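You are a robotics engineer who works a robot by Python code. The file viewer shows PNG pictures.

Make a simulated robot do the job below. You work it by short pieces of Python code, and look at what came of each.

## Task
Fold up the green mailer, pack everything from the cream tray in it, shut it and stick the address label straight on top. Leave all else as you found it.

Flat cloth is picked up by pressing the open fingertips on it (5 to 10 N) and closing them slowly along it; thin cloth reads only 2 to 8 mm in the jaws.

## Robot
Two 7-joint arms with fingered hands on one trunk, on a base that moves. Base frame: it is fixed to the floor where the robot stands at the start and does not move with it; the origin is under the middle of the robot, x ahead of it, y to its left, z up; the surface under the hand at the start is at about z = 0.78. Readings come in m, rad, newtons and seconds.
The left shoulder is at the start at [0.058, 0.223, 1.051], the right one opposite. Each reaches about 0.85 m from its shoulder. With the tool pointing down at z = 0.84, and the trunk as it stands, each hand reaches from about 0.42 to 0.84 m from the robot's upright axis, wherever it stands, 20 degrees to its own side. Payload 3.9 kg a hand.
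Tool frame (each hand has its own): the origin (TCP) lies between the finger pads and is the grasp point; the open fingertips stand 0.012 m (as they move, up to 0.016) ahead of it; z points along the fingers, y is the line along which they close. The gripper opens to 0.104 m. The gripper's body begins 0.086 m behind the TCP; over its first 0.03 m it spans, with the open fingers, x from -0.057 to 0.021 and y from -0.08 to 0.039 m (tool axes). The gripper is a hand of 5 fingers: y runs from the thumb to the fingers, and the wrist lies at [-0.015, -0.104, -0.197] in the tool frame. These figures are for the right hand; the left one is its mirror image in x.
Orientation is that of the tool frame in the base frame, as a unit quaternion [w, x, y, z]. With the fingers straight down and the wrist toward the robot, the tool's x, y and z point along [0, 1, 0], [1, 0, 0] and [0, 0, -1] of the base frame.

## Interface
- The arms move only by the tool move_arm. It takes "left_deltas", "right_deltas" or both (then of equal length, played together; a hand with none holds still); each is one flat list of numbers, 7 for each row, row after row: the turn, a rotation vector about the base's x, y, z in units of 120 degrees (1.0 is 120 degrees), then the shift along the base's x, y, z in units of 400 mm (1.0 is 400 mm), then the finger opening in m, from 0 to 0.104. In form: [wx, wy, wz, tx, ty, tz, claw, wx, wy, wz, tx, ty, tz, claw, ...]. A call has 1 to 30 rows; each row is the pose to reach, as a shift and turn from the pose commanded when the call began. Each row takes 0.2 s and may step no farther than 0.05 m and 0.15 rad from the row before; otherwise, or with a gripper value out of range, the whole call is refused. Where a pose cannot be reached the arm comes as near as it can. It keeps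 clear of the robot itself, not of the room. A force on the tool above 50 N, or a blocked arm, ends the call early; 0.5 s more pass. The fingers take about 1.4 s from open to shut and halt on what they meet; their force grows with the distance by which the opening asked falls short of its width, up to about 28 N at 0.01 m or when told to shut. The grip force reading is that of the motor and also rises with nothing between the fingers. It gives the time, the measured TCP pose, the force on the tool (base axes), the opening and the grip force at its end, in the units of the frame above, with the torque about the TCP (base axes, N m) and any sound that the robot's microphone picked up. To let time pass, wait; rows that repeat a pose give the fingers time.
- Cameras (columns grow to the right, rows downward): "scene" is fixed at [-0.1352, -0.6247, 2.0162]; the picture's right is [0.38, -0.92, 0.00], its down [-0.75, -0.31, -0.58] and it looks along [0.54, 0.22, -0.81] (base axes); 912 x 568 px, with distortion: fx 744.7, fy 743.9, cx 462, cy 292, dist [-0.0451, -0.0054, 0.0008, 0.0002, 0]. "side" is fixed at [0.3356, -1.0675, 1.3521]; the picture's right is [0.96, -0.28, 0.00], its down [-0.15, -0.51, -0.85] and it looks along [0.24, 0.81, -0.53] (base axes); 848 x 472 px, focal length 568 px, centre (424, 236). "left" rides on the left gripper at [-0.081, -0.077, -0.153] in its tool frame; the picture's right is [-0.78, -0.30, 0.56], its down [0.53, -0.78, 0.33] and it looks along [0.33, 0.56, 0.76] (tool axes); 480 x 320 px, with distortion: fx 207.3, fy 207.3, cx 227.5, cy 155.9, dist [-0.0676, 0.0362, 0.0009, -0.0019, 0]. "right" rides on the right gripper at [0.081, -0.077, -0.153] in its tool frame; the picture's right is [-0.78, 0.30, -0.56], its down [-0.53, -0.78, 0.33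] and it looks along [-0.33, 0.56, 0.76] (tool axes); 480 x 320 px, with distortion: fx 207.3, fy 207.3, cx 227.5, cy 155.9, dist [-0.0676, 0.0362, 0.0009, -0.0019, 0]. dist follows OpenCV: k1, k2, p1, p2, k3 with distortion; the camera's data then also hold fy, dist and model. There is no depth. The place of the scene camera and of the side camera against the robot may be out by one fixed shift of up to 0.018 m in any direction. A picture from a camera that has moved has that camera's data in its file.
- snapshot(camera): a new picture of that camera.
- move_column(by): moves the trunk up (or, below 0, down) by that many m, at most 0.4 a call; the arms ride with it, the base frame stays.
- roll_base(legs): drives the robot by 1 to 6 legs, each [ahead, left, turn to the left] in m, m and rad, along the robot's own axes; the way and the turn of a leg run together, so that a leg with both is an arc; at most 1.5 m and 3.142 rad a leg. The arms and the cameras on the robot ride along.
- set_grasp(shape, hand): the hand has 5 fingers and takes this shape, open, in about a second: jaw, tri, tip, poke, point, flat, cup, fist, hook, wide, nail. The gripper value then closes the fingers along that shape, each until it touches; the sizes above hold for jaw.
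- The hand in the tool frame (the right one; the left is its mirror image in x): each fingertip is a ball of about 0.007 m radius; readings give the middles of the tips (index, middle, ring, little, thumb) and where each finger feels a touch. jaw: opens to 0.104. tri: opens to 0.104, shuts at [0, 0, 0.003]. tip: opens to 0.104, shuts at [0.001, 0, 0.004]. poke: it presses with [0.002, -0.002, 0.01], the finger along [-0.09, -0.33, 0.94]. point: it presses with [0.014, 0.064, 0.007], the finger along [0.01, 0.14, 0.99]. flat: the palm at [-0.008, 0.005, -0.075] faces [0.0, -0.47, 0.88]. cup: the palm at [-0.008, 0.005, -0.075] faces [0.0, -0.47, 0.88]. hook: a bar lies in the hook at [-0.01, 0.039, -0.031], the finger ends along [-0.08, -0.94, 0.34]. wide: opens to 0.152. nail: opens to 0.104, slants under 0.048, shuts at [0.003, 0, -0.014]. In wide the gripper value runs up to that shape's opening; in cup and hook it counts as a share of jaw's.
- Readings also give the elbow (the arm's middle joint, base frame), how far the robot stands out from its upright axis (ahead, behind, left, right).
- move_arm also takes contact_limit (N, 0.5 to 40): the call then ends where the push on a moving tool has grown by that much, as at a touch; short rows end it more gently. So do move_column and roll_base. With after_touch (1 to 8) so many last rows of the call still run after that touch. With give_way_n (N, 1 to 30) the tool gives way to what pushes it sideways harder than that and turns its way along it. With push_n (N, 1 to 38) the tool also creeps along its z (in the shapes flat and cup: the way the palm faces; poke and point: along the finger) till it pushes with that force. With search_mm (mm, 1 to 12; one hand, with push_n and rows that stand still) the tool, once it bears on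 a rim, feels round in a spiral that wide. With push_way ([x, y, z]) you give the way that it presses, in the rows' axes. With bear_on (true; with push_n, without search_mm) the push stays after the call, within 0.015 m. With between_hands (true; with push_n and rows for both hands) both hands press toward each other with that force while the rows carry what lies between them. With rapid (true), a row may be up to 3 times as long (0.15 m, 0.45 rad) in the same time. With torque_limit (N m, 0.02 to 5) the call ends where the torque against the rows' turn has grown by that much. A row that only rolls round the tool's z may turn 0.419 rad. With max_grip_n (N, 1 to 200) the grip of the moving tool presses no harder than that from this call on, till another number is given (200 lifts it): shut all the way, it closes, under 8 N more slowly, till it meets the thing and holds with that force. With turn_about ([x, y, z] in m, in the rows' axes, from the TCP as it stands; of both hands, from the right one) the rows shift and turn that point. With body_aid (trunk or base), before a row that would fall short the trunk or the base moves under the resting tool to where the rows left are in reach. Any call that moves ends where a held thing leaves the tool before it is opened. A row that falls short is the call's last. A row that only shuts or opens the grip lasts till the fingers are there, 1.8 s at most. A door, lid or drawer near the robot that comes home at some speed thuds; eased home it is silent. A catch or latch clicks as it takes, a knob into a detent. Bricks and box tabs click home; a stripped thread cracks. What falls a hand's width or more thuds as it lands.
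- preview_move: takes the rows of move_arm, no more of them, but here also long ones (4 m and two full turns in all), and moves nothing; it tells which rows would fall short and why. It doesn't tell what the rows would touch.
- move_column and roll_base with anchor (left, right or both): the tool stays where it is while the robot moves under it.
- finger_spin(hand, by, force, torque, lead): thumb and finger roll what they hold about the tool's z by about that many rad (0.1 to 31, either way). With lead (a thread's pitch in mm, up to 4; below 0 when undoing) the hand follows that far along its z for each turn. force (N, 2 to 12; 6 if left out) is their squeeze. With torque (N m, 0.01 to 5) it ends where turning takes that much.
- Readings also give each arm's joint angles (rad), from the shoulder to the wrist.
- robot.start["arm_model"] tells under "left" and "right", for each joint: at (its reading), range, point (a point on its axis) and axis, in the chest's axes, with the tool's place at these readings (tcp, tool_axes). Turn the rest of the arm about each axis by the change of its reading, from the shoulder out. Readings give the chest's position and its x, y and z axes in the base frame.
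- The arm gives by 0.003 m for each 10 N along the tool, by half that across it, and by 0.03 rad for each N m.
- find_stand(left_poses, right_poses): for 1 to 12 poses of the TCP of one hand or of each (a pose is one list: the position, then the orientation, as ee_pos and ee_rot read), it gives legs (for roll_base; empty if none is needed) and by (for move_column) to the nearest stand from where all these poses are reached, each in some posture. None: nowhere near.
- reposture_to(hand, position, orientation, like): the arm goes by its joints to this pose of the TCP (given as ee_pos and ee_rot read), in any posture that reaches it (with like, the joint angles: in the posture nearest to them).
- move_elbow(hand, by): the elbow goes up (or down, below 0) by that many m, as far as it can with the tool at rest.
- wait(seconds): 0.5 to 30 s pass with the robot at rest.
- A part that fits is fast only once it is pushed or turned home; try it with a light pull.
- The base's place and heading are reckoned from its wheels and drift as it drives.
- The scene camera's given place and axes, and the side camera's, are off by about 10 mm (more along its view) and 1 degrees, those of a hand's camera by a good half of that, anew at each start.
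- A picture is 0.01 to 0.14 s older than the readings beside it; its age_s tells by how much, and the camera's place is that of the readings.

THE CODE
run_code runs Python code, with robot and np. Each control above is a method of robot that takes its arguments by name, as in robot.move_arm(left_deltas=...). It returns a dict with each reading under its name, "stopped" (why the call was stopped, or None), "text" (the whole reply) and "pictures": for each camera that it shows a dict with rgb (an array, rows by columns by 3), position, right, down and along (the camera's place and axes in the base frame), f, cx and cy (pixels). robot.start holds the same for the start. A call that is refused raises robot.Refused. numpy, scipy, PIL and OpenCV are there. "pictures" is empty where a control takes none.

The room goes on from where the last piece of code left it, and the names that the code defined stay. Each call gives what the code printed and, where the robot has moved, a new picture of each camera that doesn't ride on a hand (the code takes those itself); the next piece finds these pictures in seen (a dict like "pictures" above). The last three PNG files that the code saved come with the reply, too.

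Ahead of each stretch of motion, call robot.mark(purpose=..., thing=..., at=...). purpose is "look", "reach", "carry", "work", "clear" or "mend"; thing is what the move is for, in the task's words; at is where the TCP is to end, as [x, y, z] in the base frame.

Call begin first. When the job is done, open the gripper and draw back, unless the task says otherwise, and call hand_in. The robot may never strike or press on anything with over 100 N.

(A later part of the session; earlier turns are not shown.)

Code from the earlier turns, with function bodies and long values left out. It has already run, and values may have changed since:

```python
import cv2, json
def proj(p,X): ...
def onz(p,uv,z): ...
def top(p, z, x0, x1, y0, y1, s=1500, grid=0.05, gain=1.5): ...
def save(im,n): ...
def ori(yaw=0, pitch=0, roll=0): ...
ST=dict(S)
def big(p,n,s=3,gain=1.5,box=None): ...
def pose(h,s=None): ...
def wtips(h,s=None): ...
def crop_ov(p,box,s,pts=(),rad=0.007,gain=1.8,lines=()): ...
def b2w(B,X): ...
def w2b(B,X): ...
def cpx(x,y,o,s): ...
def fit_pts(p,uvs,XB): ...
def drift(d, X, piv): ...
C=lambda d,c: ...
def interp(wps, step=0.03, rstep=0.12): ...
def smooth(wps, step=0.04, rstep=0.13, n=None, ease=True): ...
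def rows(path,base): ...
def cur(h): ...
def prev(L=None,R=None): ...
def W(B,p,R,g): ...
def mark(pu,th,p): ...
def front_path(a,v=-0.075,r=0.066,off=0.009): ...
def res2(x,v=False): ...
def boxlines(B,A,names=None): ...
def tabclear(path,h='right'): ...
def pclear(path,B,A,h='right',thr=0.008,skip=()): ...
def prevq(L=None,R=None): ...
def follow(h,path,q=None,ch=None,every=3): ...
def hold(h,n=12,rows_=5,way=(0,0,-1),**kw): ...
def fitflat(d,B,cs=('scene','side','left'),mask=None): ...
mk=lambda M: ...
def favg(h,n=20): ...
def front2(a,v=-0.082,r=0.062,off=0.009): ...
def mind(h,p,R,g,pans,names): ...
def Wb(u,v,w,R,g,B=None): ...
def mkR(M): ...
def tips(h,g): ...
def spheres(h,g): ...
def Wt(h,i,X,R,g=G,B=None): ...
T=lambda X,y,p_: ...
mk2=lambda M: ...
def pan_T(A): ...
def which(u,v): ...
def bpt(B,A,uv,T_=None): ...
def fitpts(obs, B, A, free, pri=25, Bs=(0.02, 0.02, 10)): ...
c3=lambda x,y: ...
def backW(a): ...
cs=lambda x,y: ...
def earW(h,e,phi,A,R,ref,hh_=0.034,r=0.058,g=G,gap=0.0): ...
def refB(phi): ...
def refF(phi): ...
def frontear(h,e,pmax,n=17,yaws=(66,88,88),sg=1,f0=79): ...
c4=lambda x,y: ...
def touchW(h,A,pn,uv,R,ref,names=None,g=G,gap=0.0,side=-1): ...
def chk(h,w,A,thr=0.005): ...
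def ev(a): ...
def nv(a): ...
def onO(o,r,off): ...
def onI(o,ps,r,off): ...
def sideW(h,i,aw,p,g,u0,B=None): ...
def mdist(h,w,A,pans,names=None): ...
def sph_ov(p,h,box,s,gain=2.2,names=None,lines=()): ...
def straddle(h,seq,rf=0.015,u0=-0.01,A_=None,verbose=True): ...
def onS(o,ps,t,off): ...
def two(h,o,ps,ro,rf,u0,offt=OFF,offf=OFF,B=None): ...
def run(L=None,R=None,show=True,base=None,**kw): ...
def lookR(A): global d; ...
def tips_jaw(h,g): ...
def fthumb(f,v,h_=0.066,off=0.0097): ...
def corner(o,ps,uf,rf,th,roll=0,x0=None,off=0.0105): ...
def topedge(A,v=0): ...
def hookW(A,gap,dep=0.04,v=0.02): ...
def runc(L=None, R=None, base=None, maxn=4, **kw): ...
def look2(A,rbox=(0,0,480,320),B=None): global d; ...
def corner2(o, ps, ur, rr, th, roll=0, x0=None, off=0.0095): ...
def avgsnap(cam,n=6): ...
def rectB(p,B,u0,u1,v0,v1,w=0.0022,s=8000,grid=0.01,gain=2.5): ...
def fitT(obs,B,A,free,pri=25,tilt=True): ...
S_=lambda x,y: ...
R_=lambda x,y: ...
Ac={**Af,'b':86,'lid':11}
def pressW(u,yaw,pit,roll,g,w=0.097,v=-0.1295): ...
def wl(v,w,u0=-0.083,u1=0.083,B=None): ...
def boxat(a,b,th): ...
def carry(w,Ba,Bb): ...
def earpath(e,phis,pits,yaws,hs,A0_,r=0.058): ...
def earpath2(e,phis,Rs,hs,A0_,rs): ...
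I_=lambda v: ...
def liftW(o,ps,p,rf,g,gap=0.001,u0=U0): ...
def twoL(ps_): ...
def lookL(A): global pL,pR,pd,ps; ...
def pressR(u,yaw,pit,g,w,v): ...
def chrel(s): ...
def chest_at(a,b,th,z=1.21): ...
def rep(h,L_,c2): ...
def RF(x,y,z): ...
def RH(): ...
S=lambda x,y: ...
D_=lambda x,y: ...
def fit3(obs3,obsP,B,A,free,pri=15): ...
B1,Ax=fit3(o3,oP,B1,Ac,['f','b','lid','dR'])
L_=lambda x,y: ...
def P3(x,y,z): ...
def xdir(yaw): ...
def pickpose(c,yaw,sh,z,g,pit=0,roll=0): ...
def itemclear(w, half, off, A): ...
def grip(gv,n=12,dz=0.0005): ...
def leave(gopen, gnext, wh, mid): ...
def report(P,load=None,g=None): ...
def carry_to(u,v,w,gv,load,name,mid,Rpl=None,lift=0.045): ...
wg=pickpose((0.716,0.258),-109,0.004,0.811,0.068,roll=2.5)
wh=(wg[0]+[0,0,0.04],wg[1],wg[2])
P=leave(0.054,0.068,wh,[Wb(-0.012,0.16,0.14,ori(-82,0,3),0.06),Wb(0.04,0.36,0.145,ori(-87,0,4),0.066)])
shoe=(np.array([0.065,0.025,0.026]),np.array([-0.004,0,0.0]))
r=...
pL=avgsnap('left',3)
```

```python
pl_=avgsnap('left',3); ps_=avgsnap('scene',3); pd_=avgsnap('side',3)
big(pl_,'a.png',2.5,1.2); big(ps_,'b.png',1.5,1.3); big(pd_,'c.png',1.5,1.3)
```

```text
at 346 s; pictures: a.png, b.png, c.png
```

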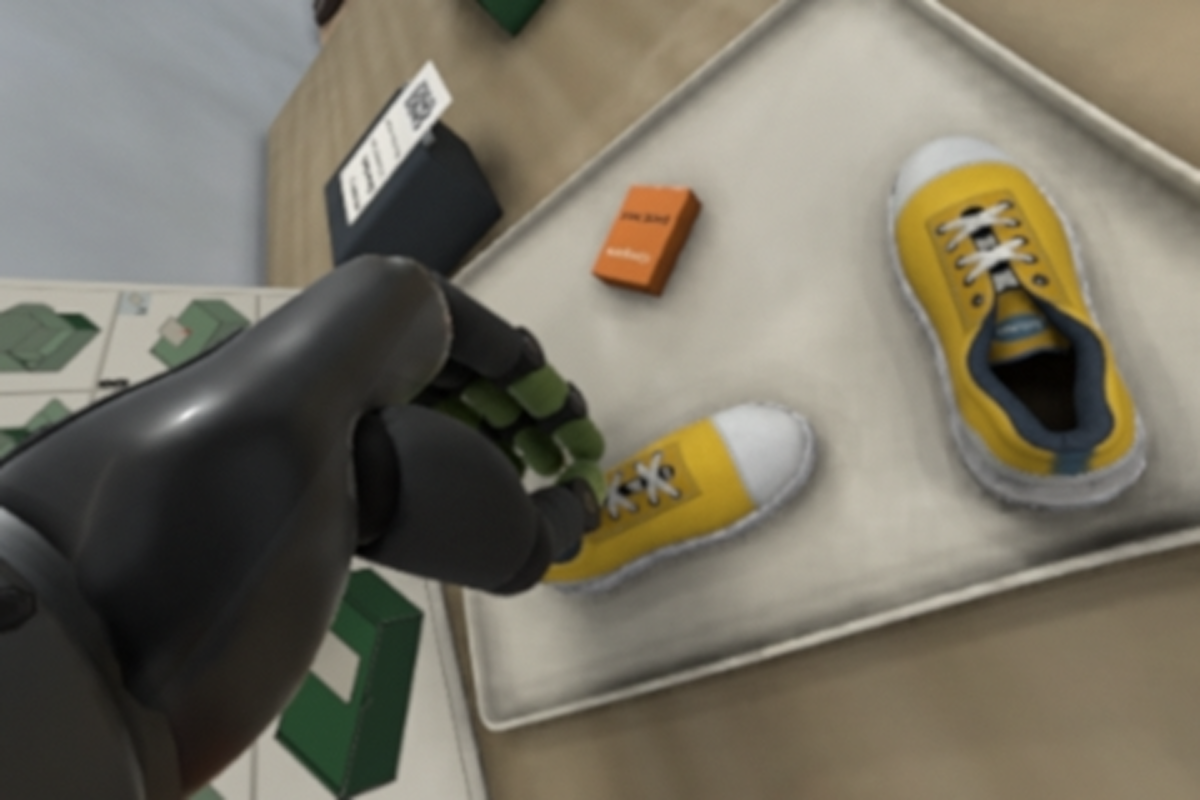

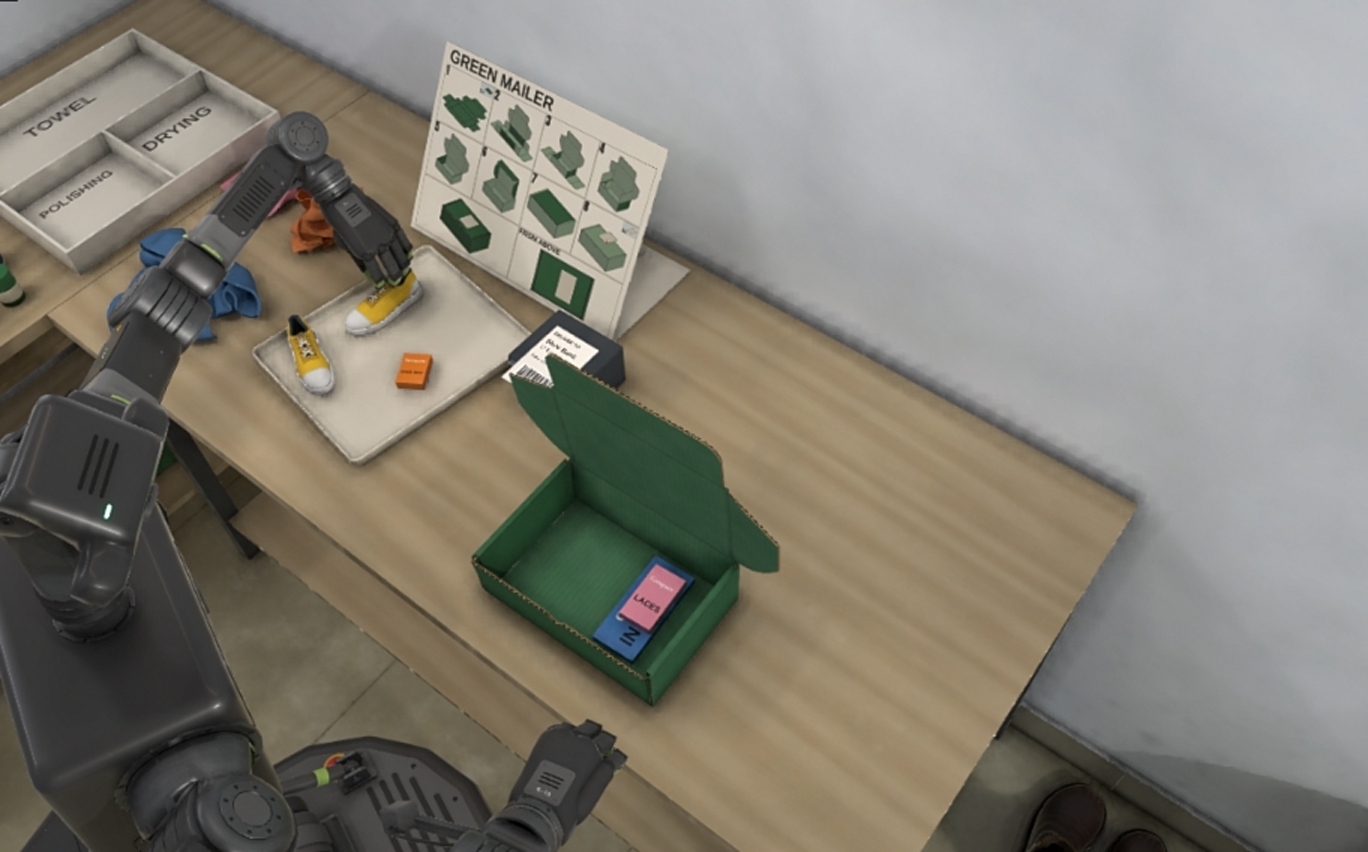

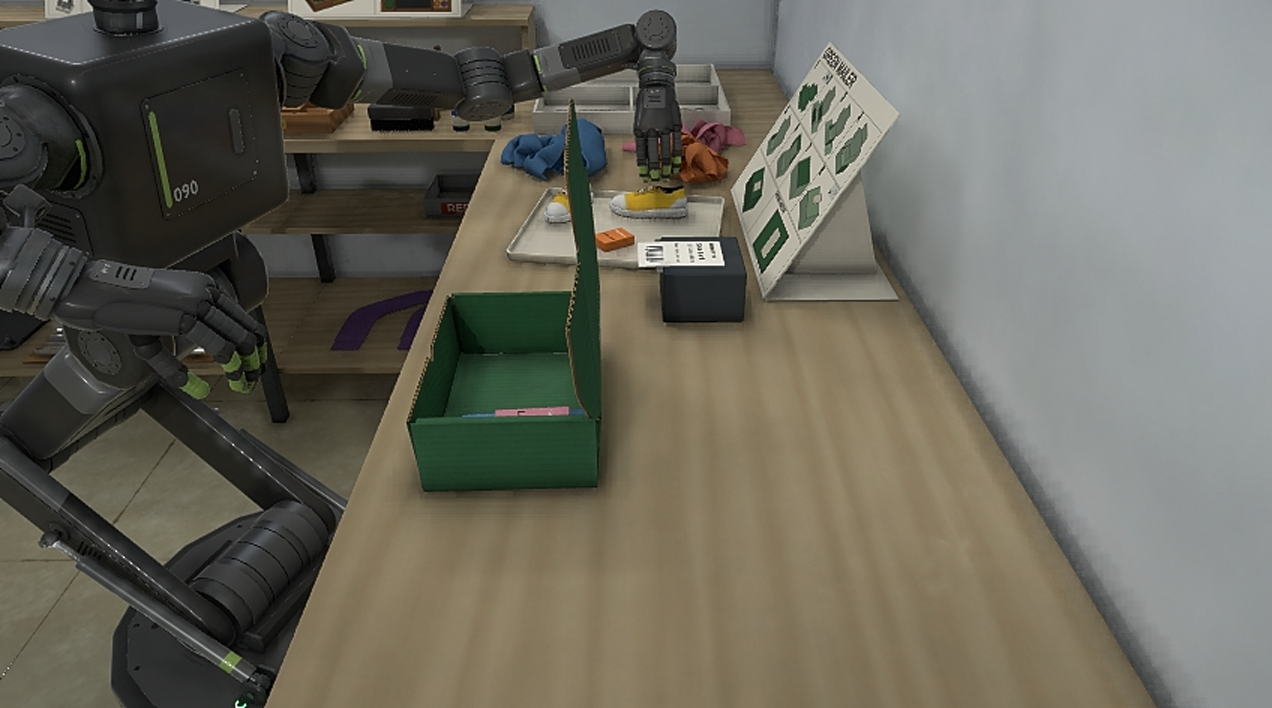

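```python
a=top(pl_,0.795,0.50,0.82,0.10,0.42,s=2200,gain=1.2); b=top(ps_,0.795,0.50,0.82,0.10,0.42,s=2200,gain=1.3)
save(np.hstack([a,b]),'a.png')
wl2=(wg[0].copy(),wg[1],0.068); wl2[0][2]=0.798
T=wl2[0]+tips('left',0.068)@wl2[1].T; print(np.round(T,4))
T2=wl2[0]+tips('left',0.04)@wl2[1].T; print(np.round(T2,4))
save(crop_ov(pd_,(380,80,500,170),9,list(T2)+list(wtips('left')),gain=1.3),'b.png')
save(crop_ov(pl_,(180,120,380,280),5,list(T2),gain=1.3),'c.png')
print(ST['text'])
```

```text
[[0.7009 0.2198 0.7944]
 [0.717  0.2143 0.7945]
 [0.7322 0.208  0.7992]
 [0.7463 0.2045 0.8128]
 [0.7336 0.2964 0.7957]]
[[0.7055 0.2331 0.7941]
 [0.7215 0.2275 0.7945]
 [0.7365 0.2213 0.7992]
 [0.7502 0.2165 0.8107]
 [0.729  0.2831 0.7954]]
time: 345.8
left_ee_pos: [0.7183, 0.2563, 0.8549]
left_ee_rot: [0.005, 0.986, -0.165, 0.024]
left_contact_force: [-0.2, -0.4, 0.4]
left_moment: [-0.02, 0.0, -0.03]
left_grip_width: 0.016
left_grasp_force: 11.4
left_shape: jaw
left_fingertips: [[-0.0065, 0.0085, 0.0021], [0.0116, 0.0129, 0.002], [0.0263, 0.0167, -0.0003], [0.0431, 0.0205, -0.0125], [-0.0012, -0.0036, -0.0016]]
left_joint angles: [0.983, 1.075, -0.298, 0.913, 1.595, -1.84, -1.595]
left_elbow: [0.4611, 0.3777, 0.9924]
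right_ee_pos: [0.1475, -0.3521, 0.9343]
right_ee_rot: [0.081, 0.697, 0.705, 0.102]
right_contact_force: [-0.3, 0.8, 0.9]
right_moment: [0.0, 0.01, 0.02]
right_grip_width: 0.0289
right_grasp_force: 0.0
right_shape: jaw
right_fingertips: [[0.0063, 0.0224, 0.0042], [-0.0107, 0.0217, 0.0034], [-0.0264, 0.0214, 0.0006], [-0.0426, 0.0244, -0.0118], [-0.0003, -0.0221, 0.0027]]
right_joint angles: [0.84, 2.016, -0.833, 2.51, 1.794, -0.358, -0.058]
right_elbow: [-0.2942, -0.3564, 1.1876]
left joints allow a turn about the tool's z of: [0.524, -4.712]
trunk travel left (down, up): [-0.203, 0.188]
robot x, y, heading: [0.0289, 0.064, -0.6]
stands out: [0.527, 0.414, 0.714, 0.6]
chest position: [0.031, 0.0597, 1.0865]
chest axes: [[0.8176, -0.5615, -0.1277], [0.566, 0.8244, -0.001], [0.1058, -0.0715, 0.9918]]
stopped in row 4 (left hand): the held thing left the tool; the commanded pose is now the measured one
at 346 s; pictures: a.png, b.png, c.png
```

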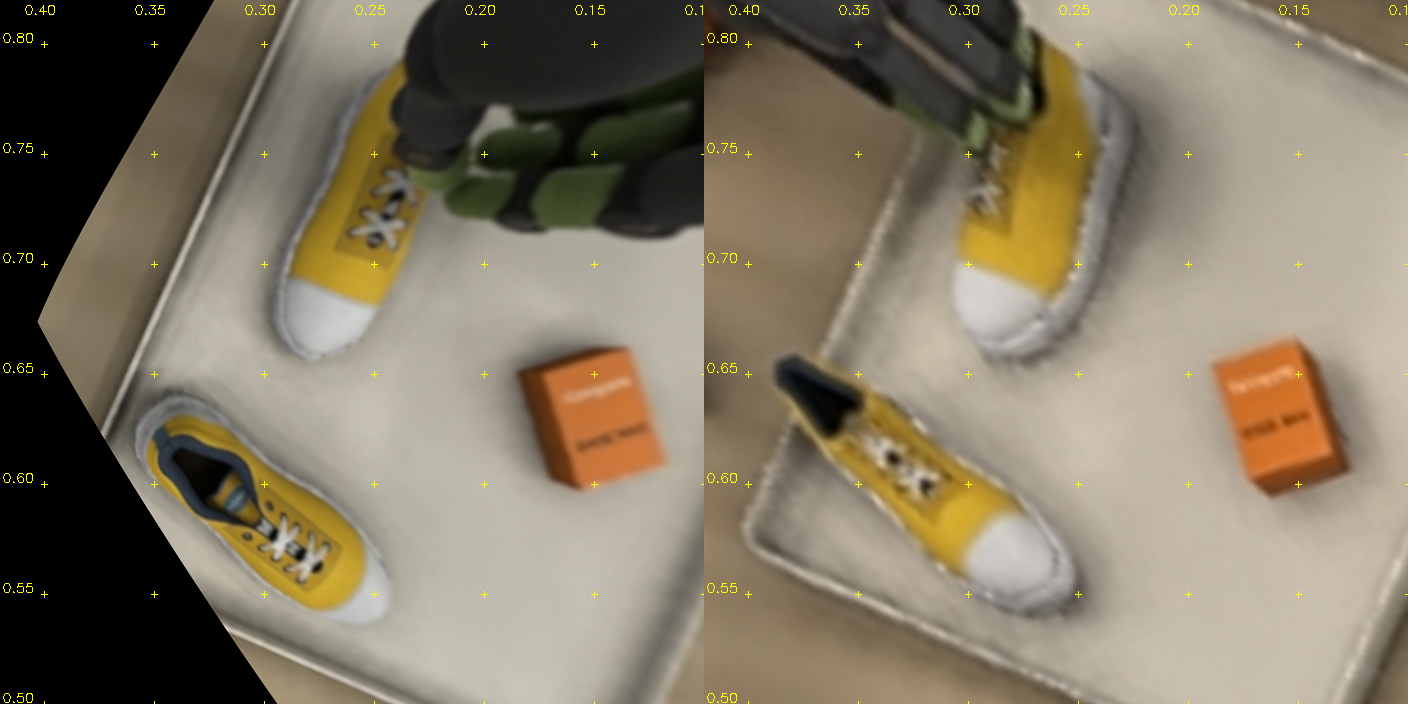

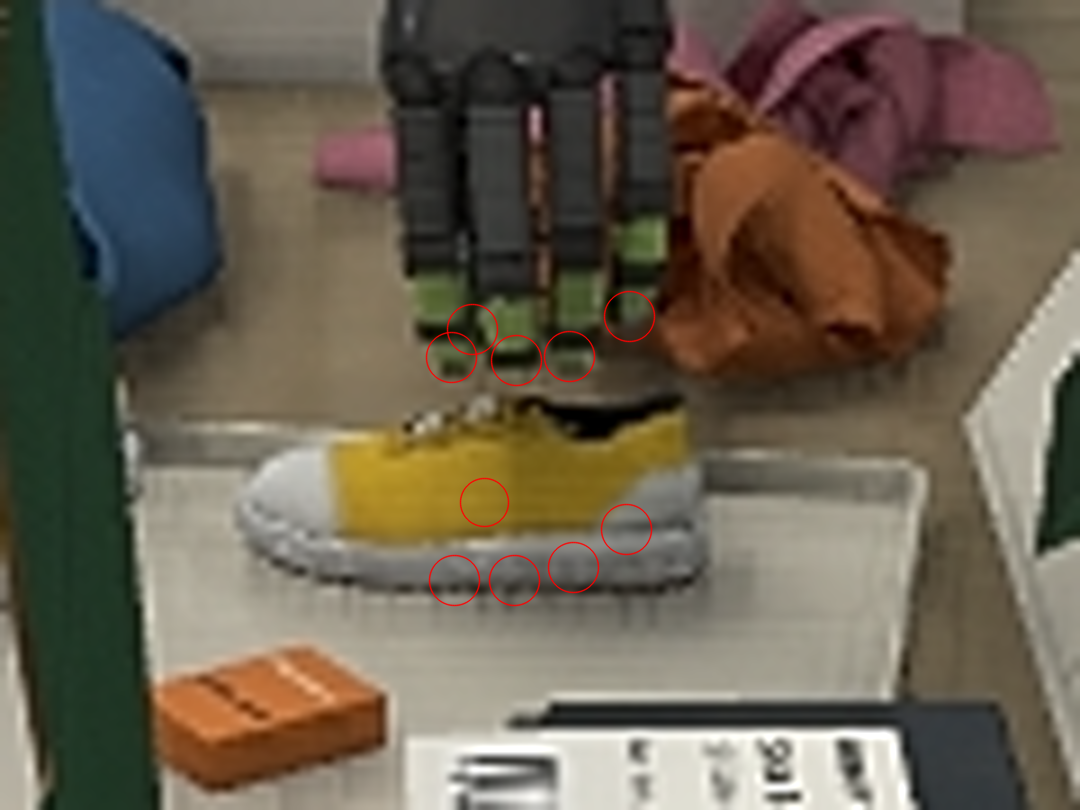

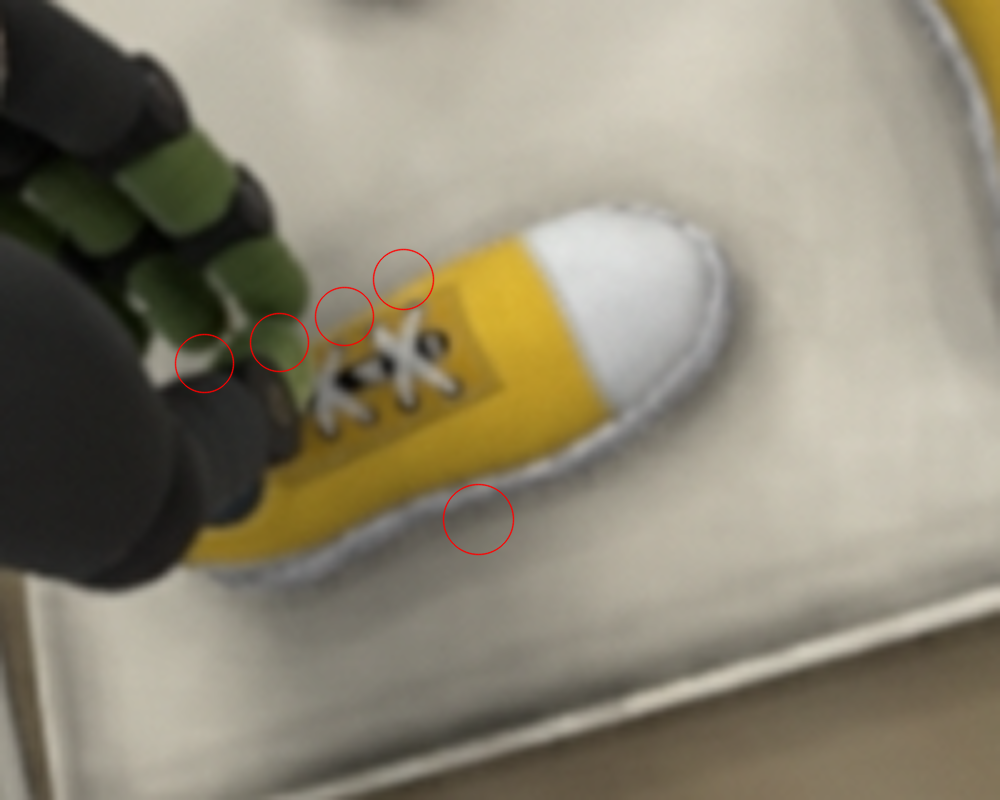

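```python
p0,R0_,_=cur('left')
wl2=(np.array([0.7200,0.2562,0.7985]),wg[1],0.068)
P=[(p0+[0,0,-0.001],R0_,0.045),(p0+[0.0005,0,-0.003],R0_,0.068),(p0+[0.001,0,-0.008],R0_,0.068)]+interp([(p0+[0.001,0,-0.008],R0_,0.068),(wl2[0]+[0,0,0.008],wl2[1],0.068)],step=0.016)
print(prevq(L=P+[wl2]))
mark('mend','shoe',wl2[0])
r=run(L=P)
if not r['stopped']: r=run(L=[(wl2[0]+[0,0,0.004],wl2[1],0.068),wl2],base='cmd',contact_limit=3)
print(pose('left')[0], np.round(wtips('left'),4))
```

```text
every row is in reach
t 347.5 stopped: None
  left [0.7188, 0.2557, 0.806] F [0.3, 0.6, -0.2] M [0.03, 0.02, 0.04] g 0.0683 0.0 el [0.456, 0.3757, 0.9746]
  right [0.147, -0.3522, 0.9344] F [-0.1, 0.2, -1.0] M [-0.01, 0.0, -0.01] g 0.0289 0.0 el [-0.2942, -0.3564, 1.1876]
  | left joints allow a turn about the tool's z of: [0.698, -4.538]
t 348.4 stopped: None
  left [0.7202, 0.2553, 0.7984] F [0.1, 0.3, -0.5] M [0.0, -0.02, -0.05] g 0.0683 0.1 el [0.4555, 0.3747, 0.9691]
  right [0.1469, -0.3522, 0.9344] F [-0.4, 0.1, 0.2] M [0.01, 0.03, -0.02] g 0.0289 0.1 el [-0.2942, -0.3564, 1.1876]
  | left joints allow a turn about the tool's z of: [0.698, -4.538]
[0.7202 0.2553 0.7984] [[0.7025 0.219  0.7942]
 [0.7176 0.213  0.7951]
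 [0.7327 0.2078 0.7994]
 [0.7463 0.2016 0.8126]
 [0.7351 0.2948 0.7956]]
at 348 s; pictures: scene, side
```

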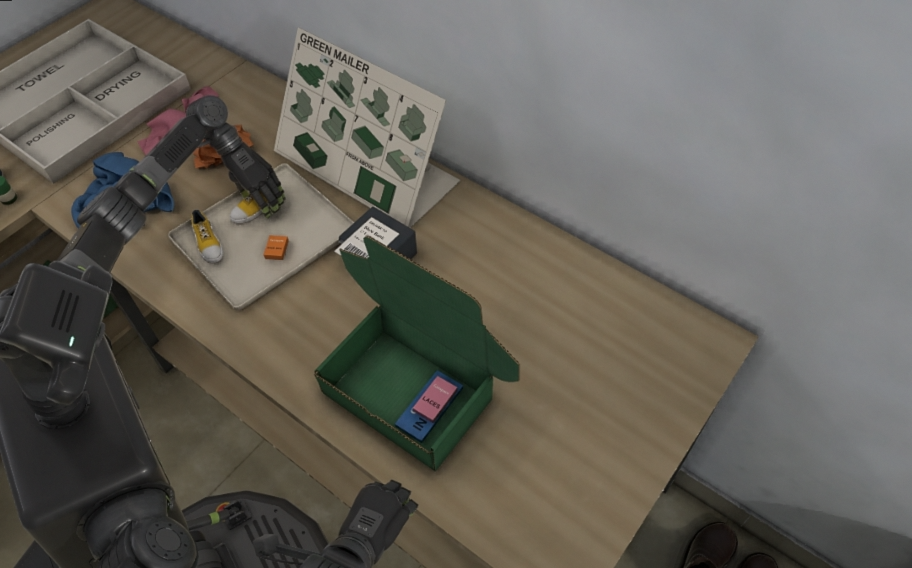

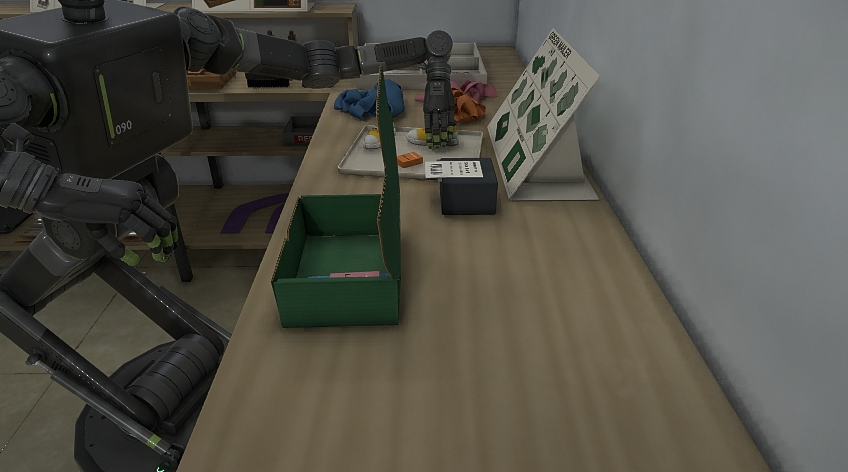

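```python
r=grip(0.02,12,dz=-0.0004)
print(r['text'])
pl_=avgsnap('left',2); big(pl_,'a.png',2.5,1.2)
save(crop_ov(avgsnap('side',3),(380,80,500,170),9,list(wtips('left')),gain=1.3),'b.png')
```

```text
t 349.8 stopped: None
  left [0.7203, 0.2562, 0.7985] F [-0.7, 0.2, 1.4] M [0.03, -0.01, 0.0] g 0.038 11.6 el [0.458, 0.375, 0.9698]
  right [0.1468, -0.3523, 0.9343] F [-0.2, -0.3, -0.5] M [0.01, -0.03, 0.0] g 0.0289 0.1 el [-0.2942, -0.3564, 1.1876]
  | left_touch: [[-0.0068, 0.022, 0.0034], [0.0096, 0.0195, 0.0035], [0.0287, 0.018, 0.0002], -, [-0.0013, -0.023, 0.0037]]
  | left joints allow a turn about the tool's z of: [0.698, -4.538]
time: 349.8
left_ee_pos: [0.7203, 0.2562, 0.7985]
left_ee_rot: [0.0, 0.986, -0.165, 0.021]
left_contact_force: [-0.7, 0.2, 1.4]
left_moment: [0.03, -0.01, 0.0]
left_grip_width: 0.038
left_grasp_force: 11.6
left_shape: jaw
left_fingertips: [[-0.0056, 0.0266, 0.004], [0.0109, 0.0252, 0.0031], [0.0279, 0.0231, -0.0001], [0.0422, 0.0228, -0.0121], [-0.0001, -0.0278, 0.0029]]
left_touch: [[-0.0068, 0.022, 0.0034], [0.0096, 0.0195, 0.0035], [0.0287, 0.018, 0.0002], -, [-0.0013, -0.023, 0.0037]]
left_joint angles: [0.901, 1.033, -0.3, 0.852, 1.573, -1.756, -1.684]
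left_elbow: [0.458, 0.375, 0.9698]
right_ee_pos: [0.1468, -0.3523, 0.9343]
right_ee_rot: [0.081, 0.697, 0.705, 0.102]
right_contact_force: [-0.2, -0.3, -0.5]
right_moment: [0.01, -0.03, 0.0]
right_grip_width: 0.0289
right_grasp_force: 0.1
right_shape: jaw
right_fingertips: [[0.0063, 0.0224, 0.0042], [-0.0107, 0.0217, 0.0034], [-0.0264, 0.0214, 0.0006], [-0.0426, 0.0244, -0.0118], [-0.0003, -0.0221, 0.0027]]
right_joint angles: [0.838, 2.016, -0.833, 2.51, 1.794, -0.358, -0.058]
right_elbow: [-0.2942, -0.3564, 1.1876]
left joints allow a turn about the tool's z of: [0.698, -4.538]
trunk travel left (down, up): [-0.203, 0.188]
robot x, y, heading: [0.0289, 0.064, -0.6]
stands out: [0.528, 0.414, 0.715, 0.601]
chest position: [0.0306, 0.0604, 1.0875]
chest axes: [[0.8177, -0.5614, -0.1272], [0.566, 0.8244, -0.0004], [0.1051, -0.0717, 0.9919]]
at 350 s; pictures: scene, side, a.png, b.png
```

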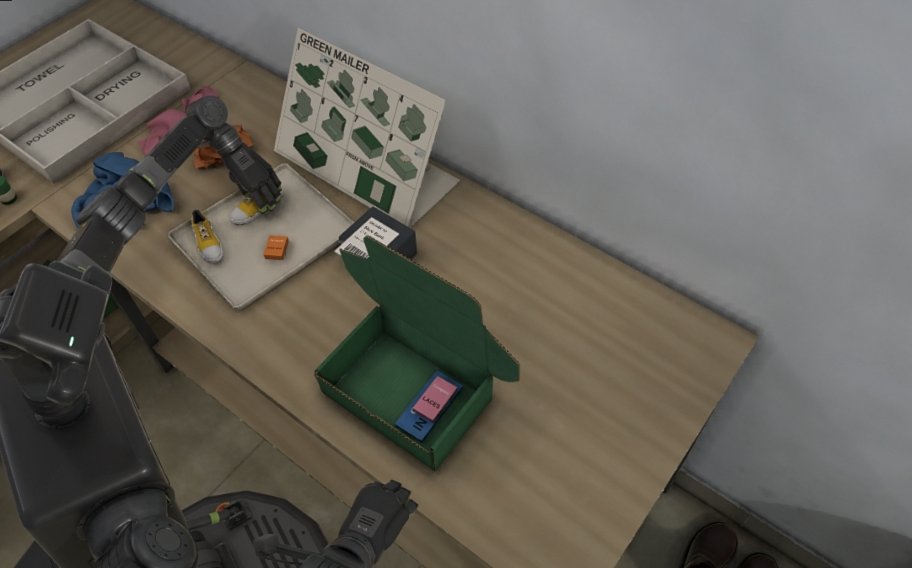

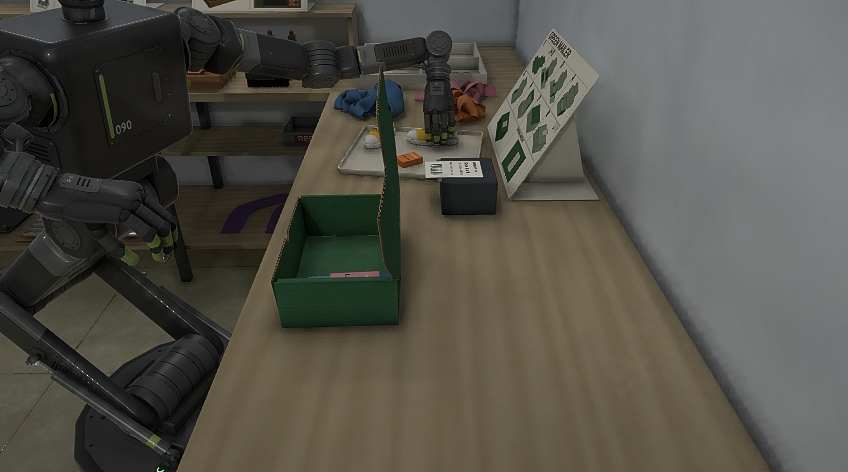

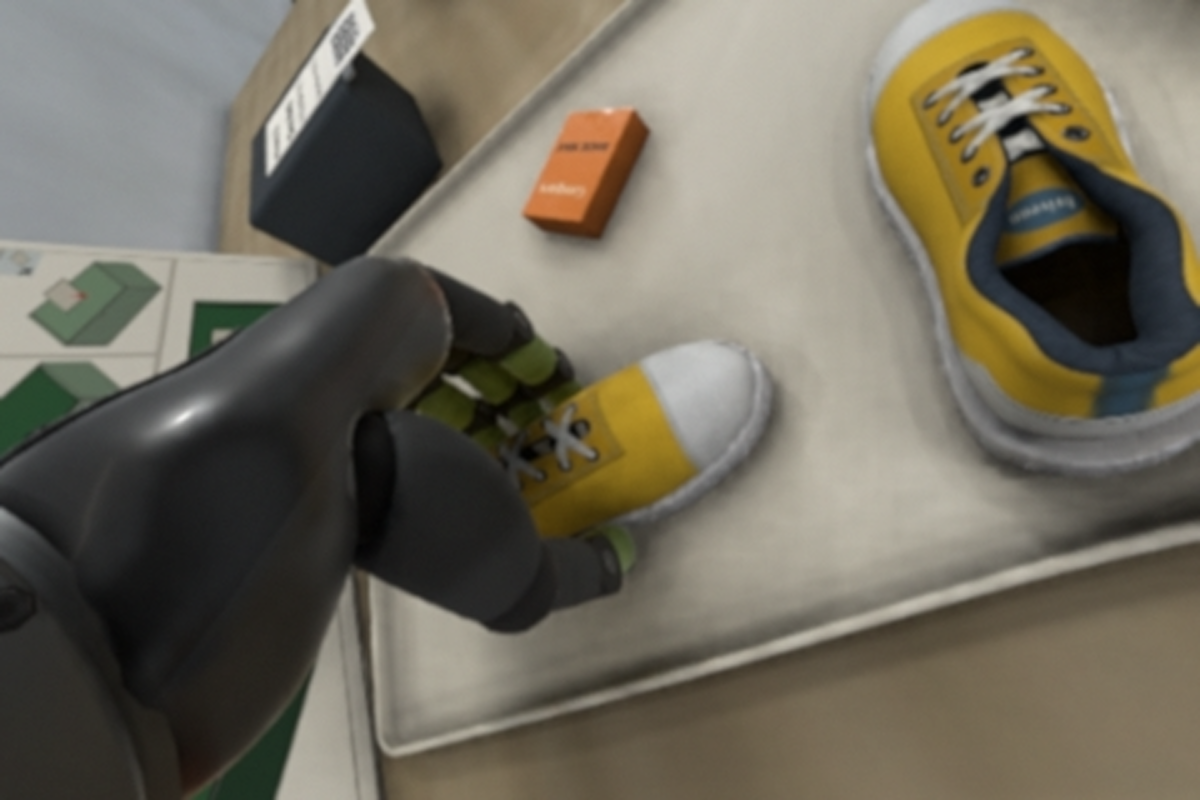

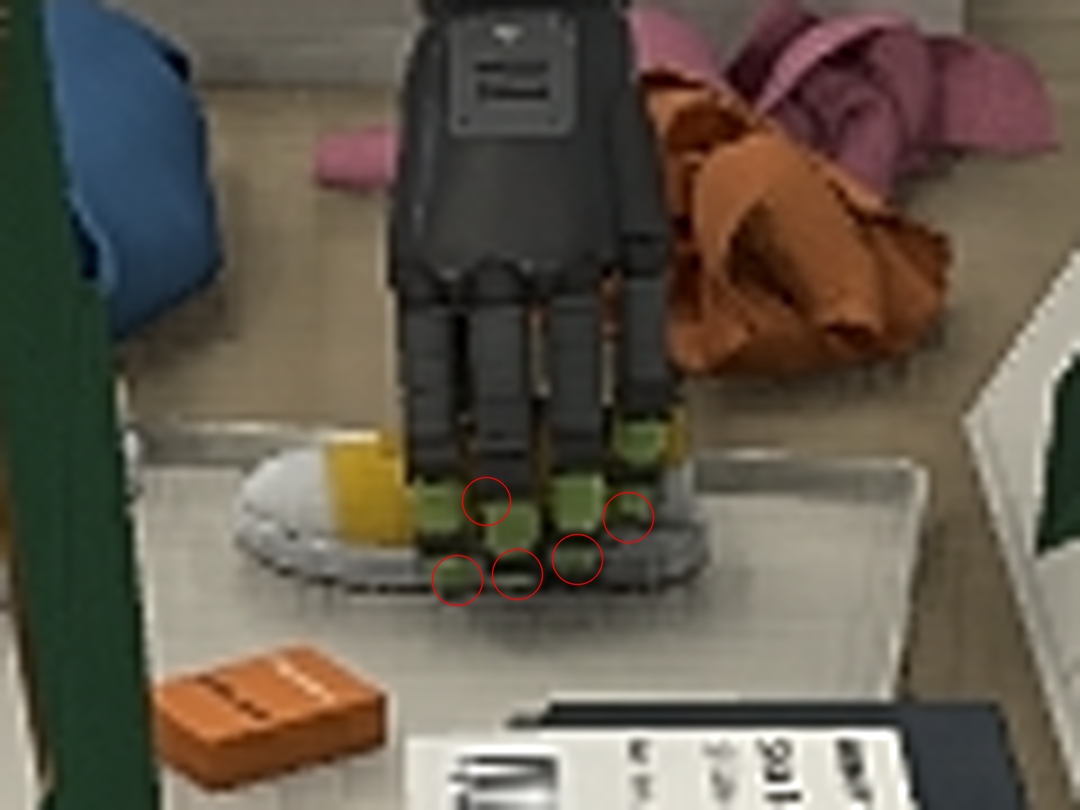

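```python
for g in (0.040,0.050):
    Cs,rs,nm=spheres('left',g)
    print('g',g)
    for z in (0.0,-0.01,-0.02,-0.03,-0.04,-0.05,-0.06,-0.07,-0.08):
        d=rs**2-(Cs[:,2]-z)**2; m=d>0
        print(z, np.round((Cs[m,1]-np.sqrt(d[m])).min(),3), np.round((Cs[m,1]+np.sqrt(d[m])).max(),3), ' x',np.round((Cs[m,0]-np.sqrt(d[m])).min(),3), np.round((Cs[m,0]+np.sqrt(d[m])).max(),3))
for v in (0.066,0.070,0.074,0.078):
    for pit in (0,-3):
        w=Wb(0.010,v,0.016,ori(-87,pit,2.5),0.05)
        print(v,pit,[round(mdist('left',w,Ac,[k]),4) for k in ('iL','sL','f','b','lid','dL','tuck')])
```

```text
g 0.04
0.0 -0.037 0.036  x -0.013 0.034
-0.01 -0.04 0.041  x -0.014 0.049
-0.02 -0.044 0.045  x -0.016 0.05
-0.03 -0.046 0.05  x -0.017 0.052
-0.04 -0.045 0.049  x -0.018 0.053
-0.05 -0.044 0.047  x -0.019 0.055
-0.06 -0.043 0.045  x -0.02 0.056
-0.07 -0.041 0.042  x -0.024 0.057
-0.08 -0.04 0.042  x -0.024 0.06
g 0.05
0.0 -0.041 0.041  x -0.013 0.034
-0.01 -0.044 0.044  x -0.014 0.049
-0.02 -0.047 0.048  x -0.016 0.05
-0.03 -0.048 0.052  x -0.017 0.052
-0.04 -0.047 0.05  x -0.018 0.053
-0.05 -0.045 0.048  x -0.019 0.055
-0.06 -0.044 0.045  x -0.02 0.055
-0.07 -0.042 0.043  x -0.024 0.057
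-0.08 -0.041 0.042  x -0.024 0.06
0.066 0 [np.float64(0.0101), np.float64(0.0162), np.float64(0.0719), np.float64(0.0257), np.float64(0.0224), np.float64(0.0249), np.float64(0.0481)]
0.066 -3 [np.float64(0.0116), np.float64(0.0194), np.float64(0.0751), np.float64(0.0251), np.float64(0.0222), np.float64(0.0241), np.float64(0.0402)]
0.07 0 [np.float64(0.0061), np.float64(0.0122), np.float64(0.0727), np.float64(0.0257), np.float64(0.0224), np.float64(0.0249), np.float64(0.0504)]
0.07 -3 [np.float64(0.0076), np.float64(0.0155), np.float64(0.0754), np.float64(0.0251), np.float64(0.0222), np.float64(0.0241), np.float64(0.0423)]
0.074 0 [np.float64(0.0021), np.float64(0.0082), np.float64(0.0736), np.float64(0.0257), np.float64(0.0224), np.float64(0.0249), np.float64(0.0529)]
0.074 -3 [np.float64(0.0036), np.float64(0.0115), np.float64(0.076), np.float64(0.0251), np.float64(0.0222), np.float64(0.0241), np.float64(0.0445)]
0.078 0 [np.float64(-0.0019), np.float64(0.0043), np.float64(0.0747), np.float64(0.0257), np.float64(0.0224), np.float64(0.0249), np.float64(0.0554)]
0.078 -3 [np.float64(-0.0004), np.float64(0.0076), np.float64(0.0761), np.float64(0.0251), np.float64(0.0222), np.float64(0.0241), np.float64(0.0468)]
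at 350 s; pictures: none, as the robot has not moved
```

```python
shoe=(np.array([0.065,0.025,0.026]),np.array([-0.003,0,-0.0125]))
gv=0.02; pl,Rl=pose('left'); u,v,w=0.010,0.072,0.0155
Rpl=ori(-88,0,2.5); hov=Wb(u,v,w+0.016,Rpl,gv)
P0=[(pl+[0,0,d],Rl,gv) for d in (0.004,0.012,0.024)]
P=smooth([P0[-1],(pl+[-0.006,-0.002,0.06],Rl,gv),Wb(0.12,0.49,0.122,ori(-92,0,3),gv),Wb(0.015,0.33,0.135,ori(-87,0,4),gv),Wb(-0.004,0.18,0.132,ori(-85,0,4),gv),Wb(-0.002,v+0.008,0.116,ori(-86,0,4),gv),Wb(u-0.005,v-0.002,0.07,ori(-88,0,3.5),gv),hov],step=0.034)
print(np.round(w2b(B1,pl),3))
ok=report(P0+P,shoe,g=0.043)
for w_ in P: print(np.round(w2b(B1,w_[0]),3),itemclear(w_,*shoe,Ac),round(mdist('left',(w_[0],w_[1],0.043),Ac,['iL','sL','lid','dL','tuck']),3))
```

```text
[0.175 0.567 0.017]
rows 23 hand-lid 0.021 hand-walls 0.005 (14, 'b')
every row is in reach
[0.172 0.566 0.067] (354, 'dL') 0.331
[0.165 0.56  0.086] (344, 'dL') 0.321
[0.151 0.54  0.103] (322, 'dL') 0.297
[0.133 0.511 0.117] (291, 'dL') 0.265
[0.115 0.482 0.123] (261, 'dL') 0.235
[0.094 0.454 0.127] (232, 'dL') 0.206
[0.071 0.424 0.131] (202, 'dL') 0.176
[0.047 0.393 0.133] (171, 'dL') 0.145
[0.027 0.359 0.135] (139, 'dL') 0.115
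[0.014 0.325 0.135] (106, 'dL') 0.088
[0.005 0.288 0.135] (72, 'dL') 0.057
[0.    0.249 0.134] (38, 'dL') 0.033
[-0.003  0.211  0.133] (24, 'dL') 0.026
[-0.004  0.173  0.132] (26, 'dL') 0.027
[-0.005  0.132  0.129] (25, 'iL') 0.028
[-0.004  0.097  0.123] (21, 'iL') 0.028
[-0.001  0.078  0.114] (25, 'f') 0.024
[0.003 0.071 0.084] (23, 'lid') 0.015
[0.007 0.07  0.056] (19, 'b') 0.007
[0.01  0.072 0.032] (14, 'b') 0.005
at 350 s; pictures: scene, side
```

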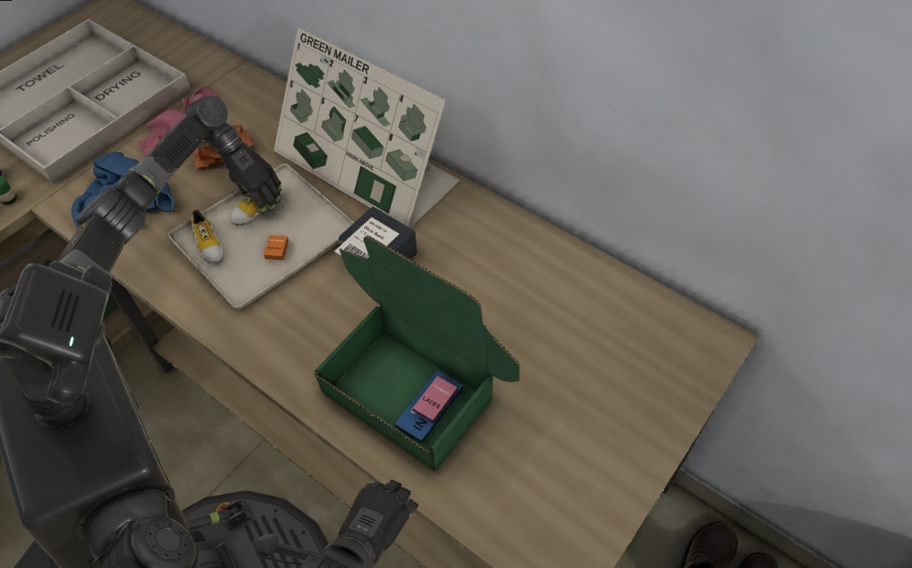

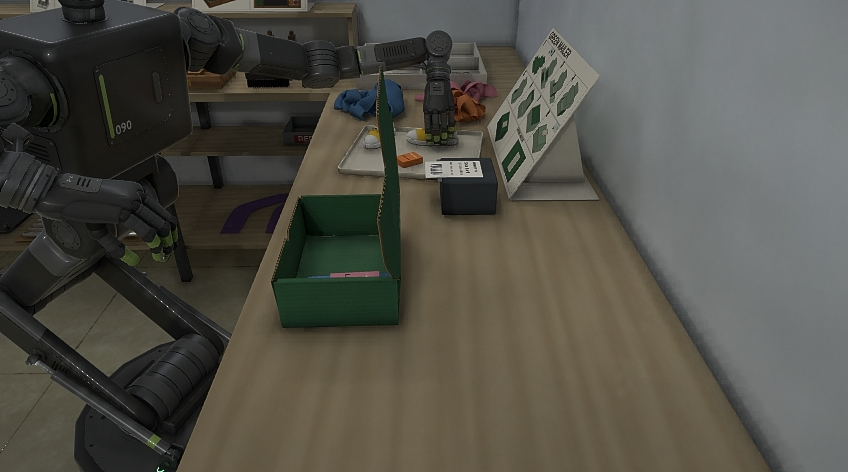

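```python
mark('carry','shoe',b2w(B1,[u,v,w]))
r=run(L=P0)
tt=ST.get('left_touch'); print(tt, ST['left_grip_width'])
if not r['stopped'] and ST['left_grip_width']>0.0365:
    r=run(L=P,base='cmd')
    if not r['stopped']:
        print(ST.get('left_touch'))
        r=run(L=interp([hov,Wb(u,v,w-0.005,Rpl,gv)],step=0.008),base='cmd',contact_limit=3)
print(np.round(w2b(B1,pose('left')[0]),4))
pl_=avgsnap('left',2); big(pl_,'a.png',2.5,1.4)
```

```text
t 350.8 stopped: None
  left [0.7187, 0.2554, 0.8223] F [0.9, 0.1, -1.1] M [0.01, -0.03, 0.02] g 0.0374 12.5 el [0.4621, 0.3739, 0.9788]
  right [0.1469, -0.3522, 0.9344] F [0.2, 0.5, 1.0] M [-0.02, 0.01, 0.01] g 0.0289 0.1 el [-0.2942, -0.3564, 1.1876]
  | left_touch: [[-0.0076, 0.0222, 0.0046], [0.0101, 0.0198, 0.0033], [0.0286, 0.0181, 0.0002], -, [-0.0012, -0.0233, 0.0047]]
  | left joints allow a turn about the tool's z of: [0.524, -4.538]
[[-0.0076, 0.0222, 0.0046], [0.0101, 0.0198, 0.0033], [0.0286, 0.0181, 0.0002], None, [-0.0012, -0.0233, 0.0047]] 0.0374
t 355.9 stopped: None
  left [0.4452, -0.1877, 0.8107] F [-0.4, -1.0, -0.8] M [-0.01, -0.01, 0.05] g 0.0368 12.0 el [0.4547, 0.1993, 0.891]
  right [0.1469, -0.3544, 0.9336] F [0.0, 0.5, -0.6] M [0.0, 0.0, 0.0] g 0.0289 0.0 el [-0.2942, -0.3564, 1.1876]
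  | left_touch: [[-0.007, 0.0222, 0.0041], [0.0101, 0.0188, 0.0048], [0.027, 0.0176, 0.0003], -, [-0.0003, -0.0236, 0.0041]]
  | left joints allow a turn about the tool's z of: [2.967, -1.396]
[[-0.007, 0.0222, 0.0041], [0.0101, 0.0188, 0.0048], [0.027, 0.0176, 0.0003], None, [-0.0003, -0.0236, 0.0041]]
t 357.3 stopped: stopped in row 3 (left hand): the force on the tool changed by as much as was asked; the commanded pose now lies on the row's line, as far along as the tool got
  left [0.4446, -0.1887, 0.7985] F [0.3, -0.4, 0.9] M [0.03, 0.02, 0.02] g 0.0376 12.1 el [0.4532, 0.1975, 0.8841]
  right [0.1469, -0.3542, 0.9335] F [-0.2, -0.7, -0.6] M [0.01, 0.01, -0.01] g 0.0289 0.1 el [-0.2942, -0.3564, 1.1876]
  | left_touch: [[-0.0054, 0.0219, 0.0041], [0.0113, 0.0191, 0.0038], [0.0264, 0.0188, 0.0], -, [0.0, -0.0236, 0.0036]]
  | left joints allow a turn about the tool's z of: [2.967, -1.571]
  | stopped in row 3 (left hand): the force on the tool changed by as much as was asked; the commanded pose now lies on the row's line, as far along as the tool got
[0.0102 0.0705 0.0166]
at 357 s; pictures: scene, side, a.png
```

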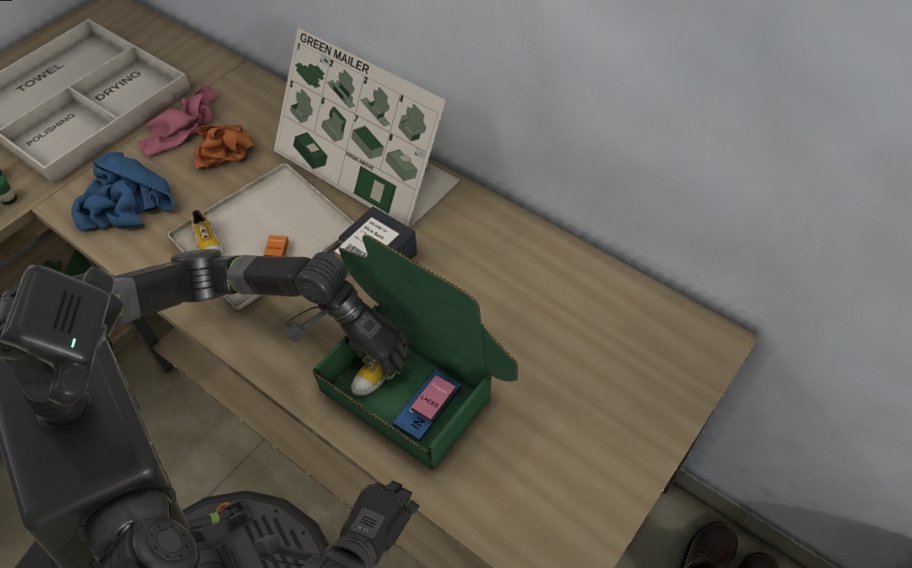

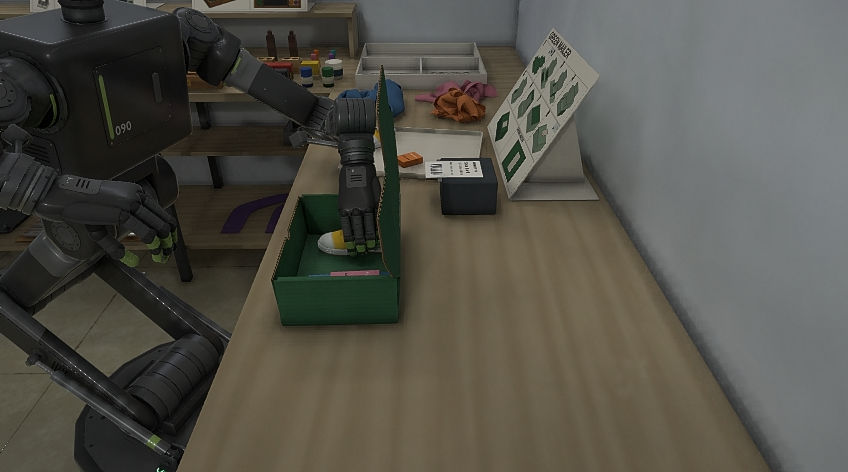

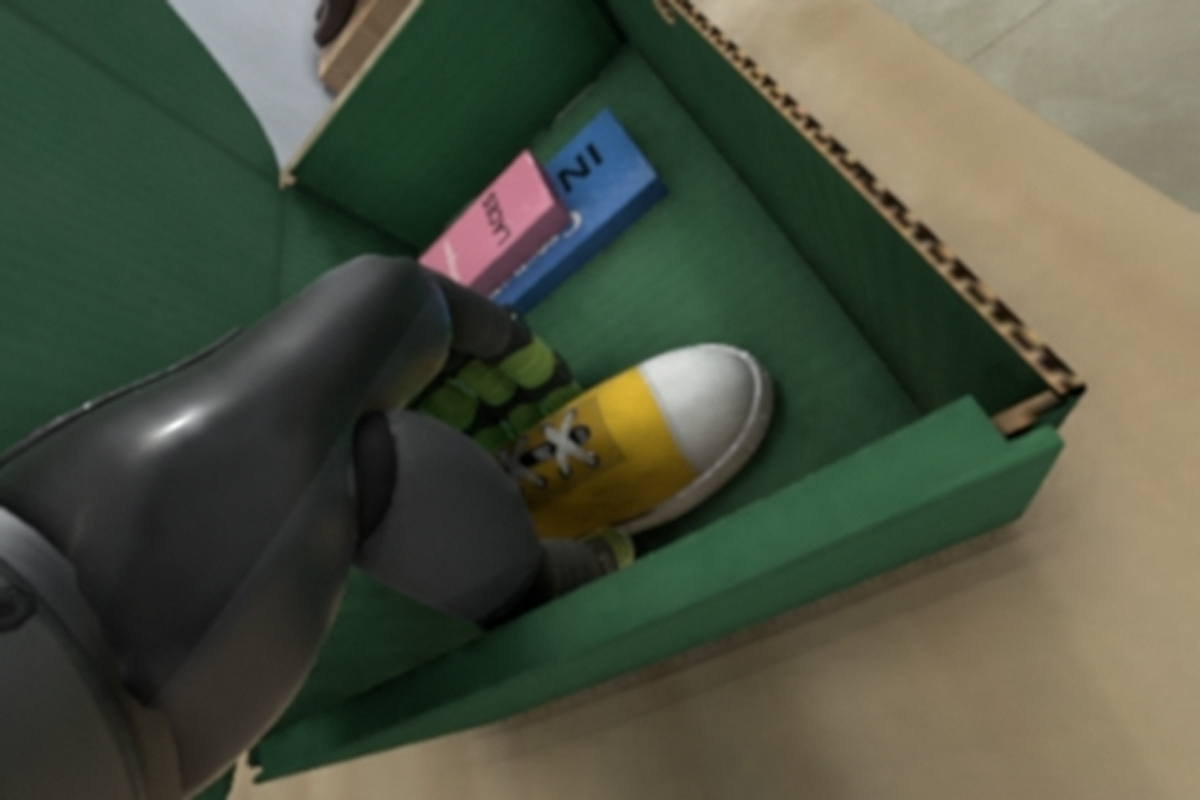

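```python
ps2=avgsnap('scene',4); pd2=avgsnap('side',4)
def shiftpx(pa,pb,box):
    a=pa['rgb'][box[1]:box[3],box[0]:box[2]].mean(2).astype(np.float32); b=pb['rgb'][box[1]:box[3],box[0]:box[2]].mean(2).astype(np.float32)
    Wm=np.eye(2,3,dtype=np.float32); cc,Wm=cv2.findTransformECC(a,b,Wm,cv2.MOTION_TRANSLATION); return Wm[:,2],cc
obs=[]
for (u_,v_,w_) in [(-0.0875,-0.133,0.04),(0.0875,-0.133,0.08),(-0.0875,0.133,0.085)]:
    X=b2w(B1,[u_,v_,w_]); c=proj(ps_,X); bx=(int(c[0]-14),int(c[1]-22),int(c[0]+14),int(c[1]+22))
    try:
        d,cc=shiftpx(ps_,ps2,bx); X2=onz(ps_,c+d,X[2]); print(np.round(d,2),round(cc,3),np.round(w2b(B1,X2)-[u_,v_,w_],4))
    except Exception as e: print('fail')
nms=['f','b','lid','tuck','dL','dR','oL','oR','sL','sR']
save(crop_ov(ps2,(300,220,530,480),4,lines=boxlines(B1,Ac,nms),gain=1.8),'a.png')
save(crop_ov(pl_,(0,0,480,320),2.5,lines=boxlines(B1,Ac,nms+['iL','iR']),gain=1.5),'b.png')
```

```text
[-2.15 -1.04] 0.994 [-0.0006  0.0042  0.    ]
[-1.76 -0.71] 0.999 [-0.0006  0.0034 -0.    ]
[-1.05 -1.21] 0.929 [ 0.0007  0.0032 -0.    ]
at 357 s; pictures: a.png, b.png
```

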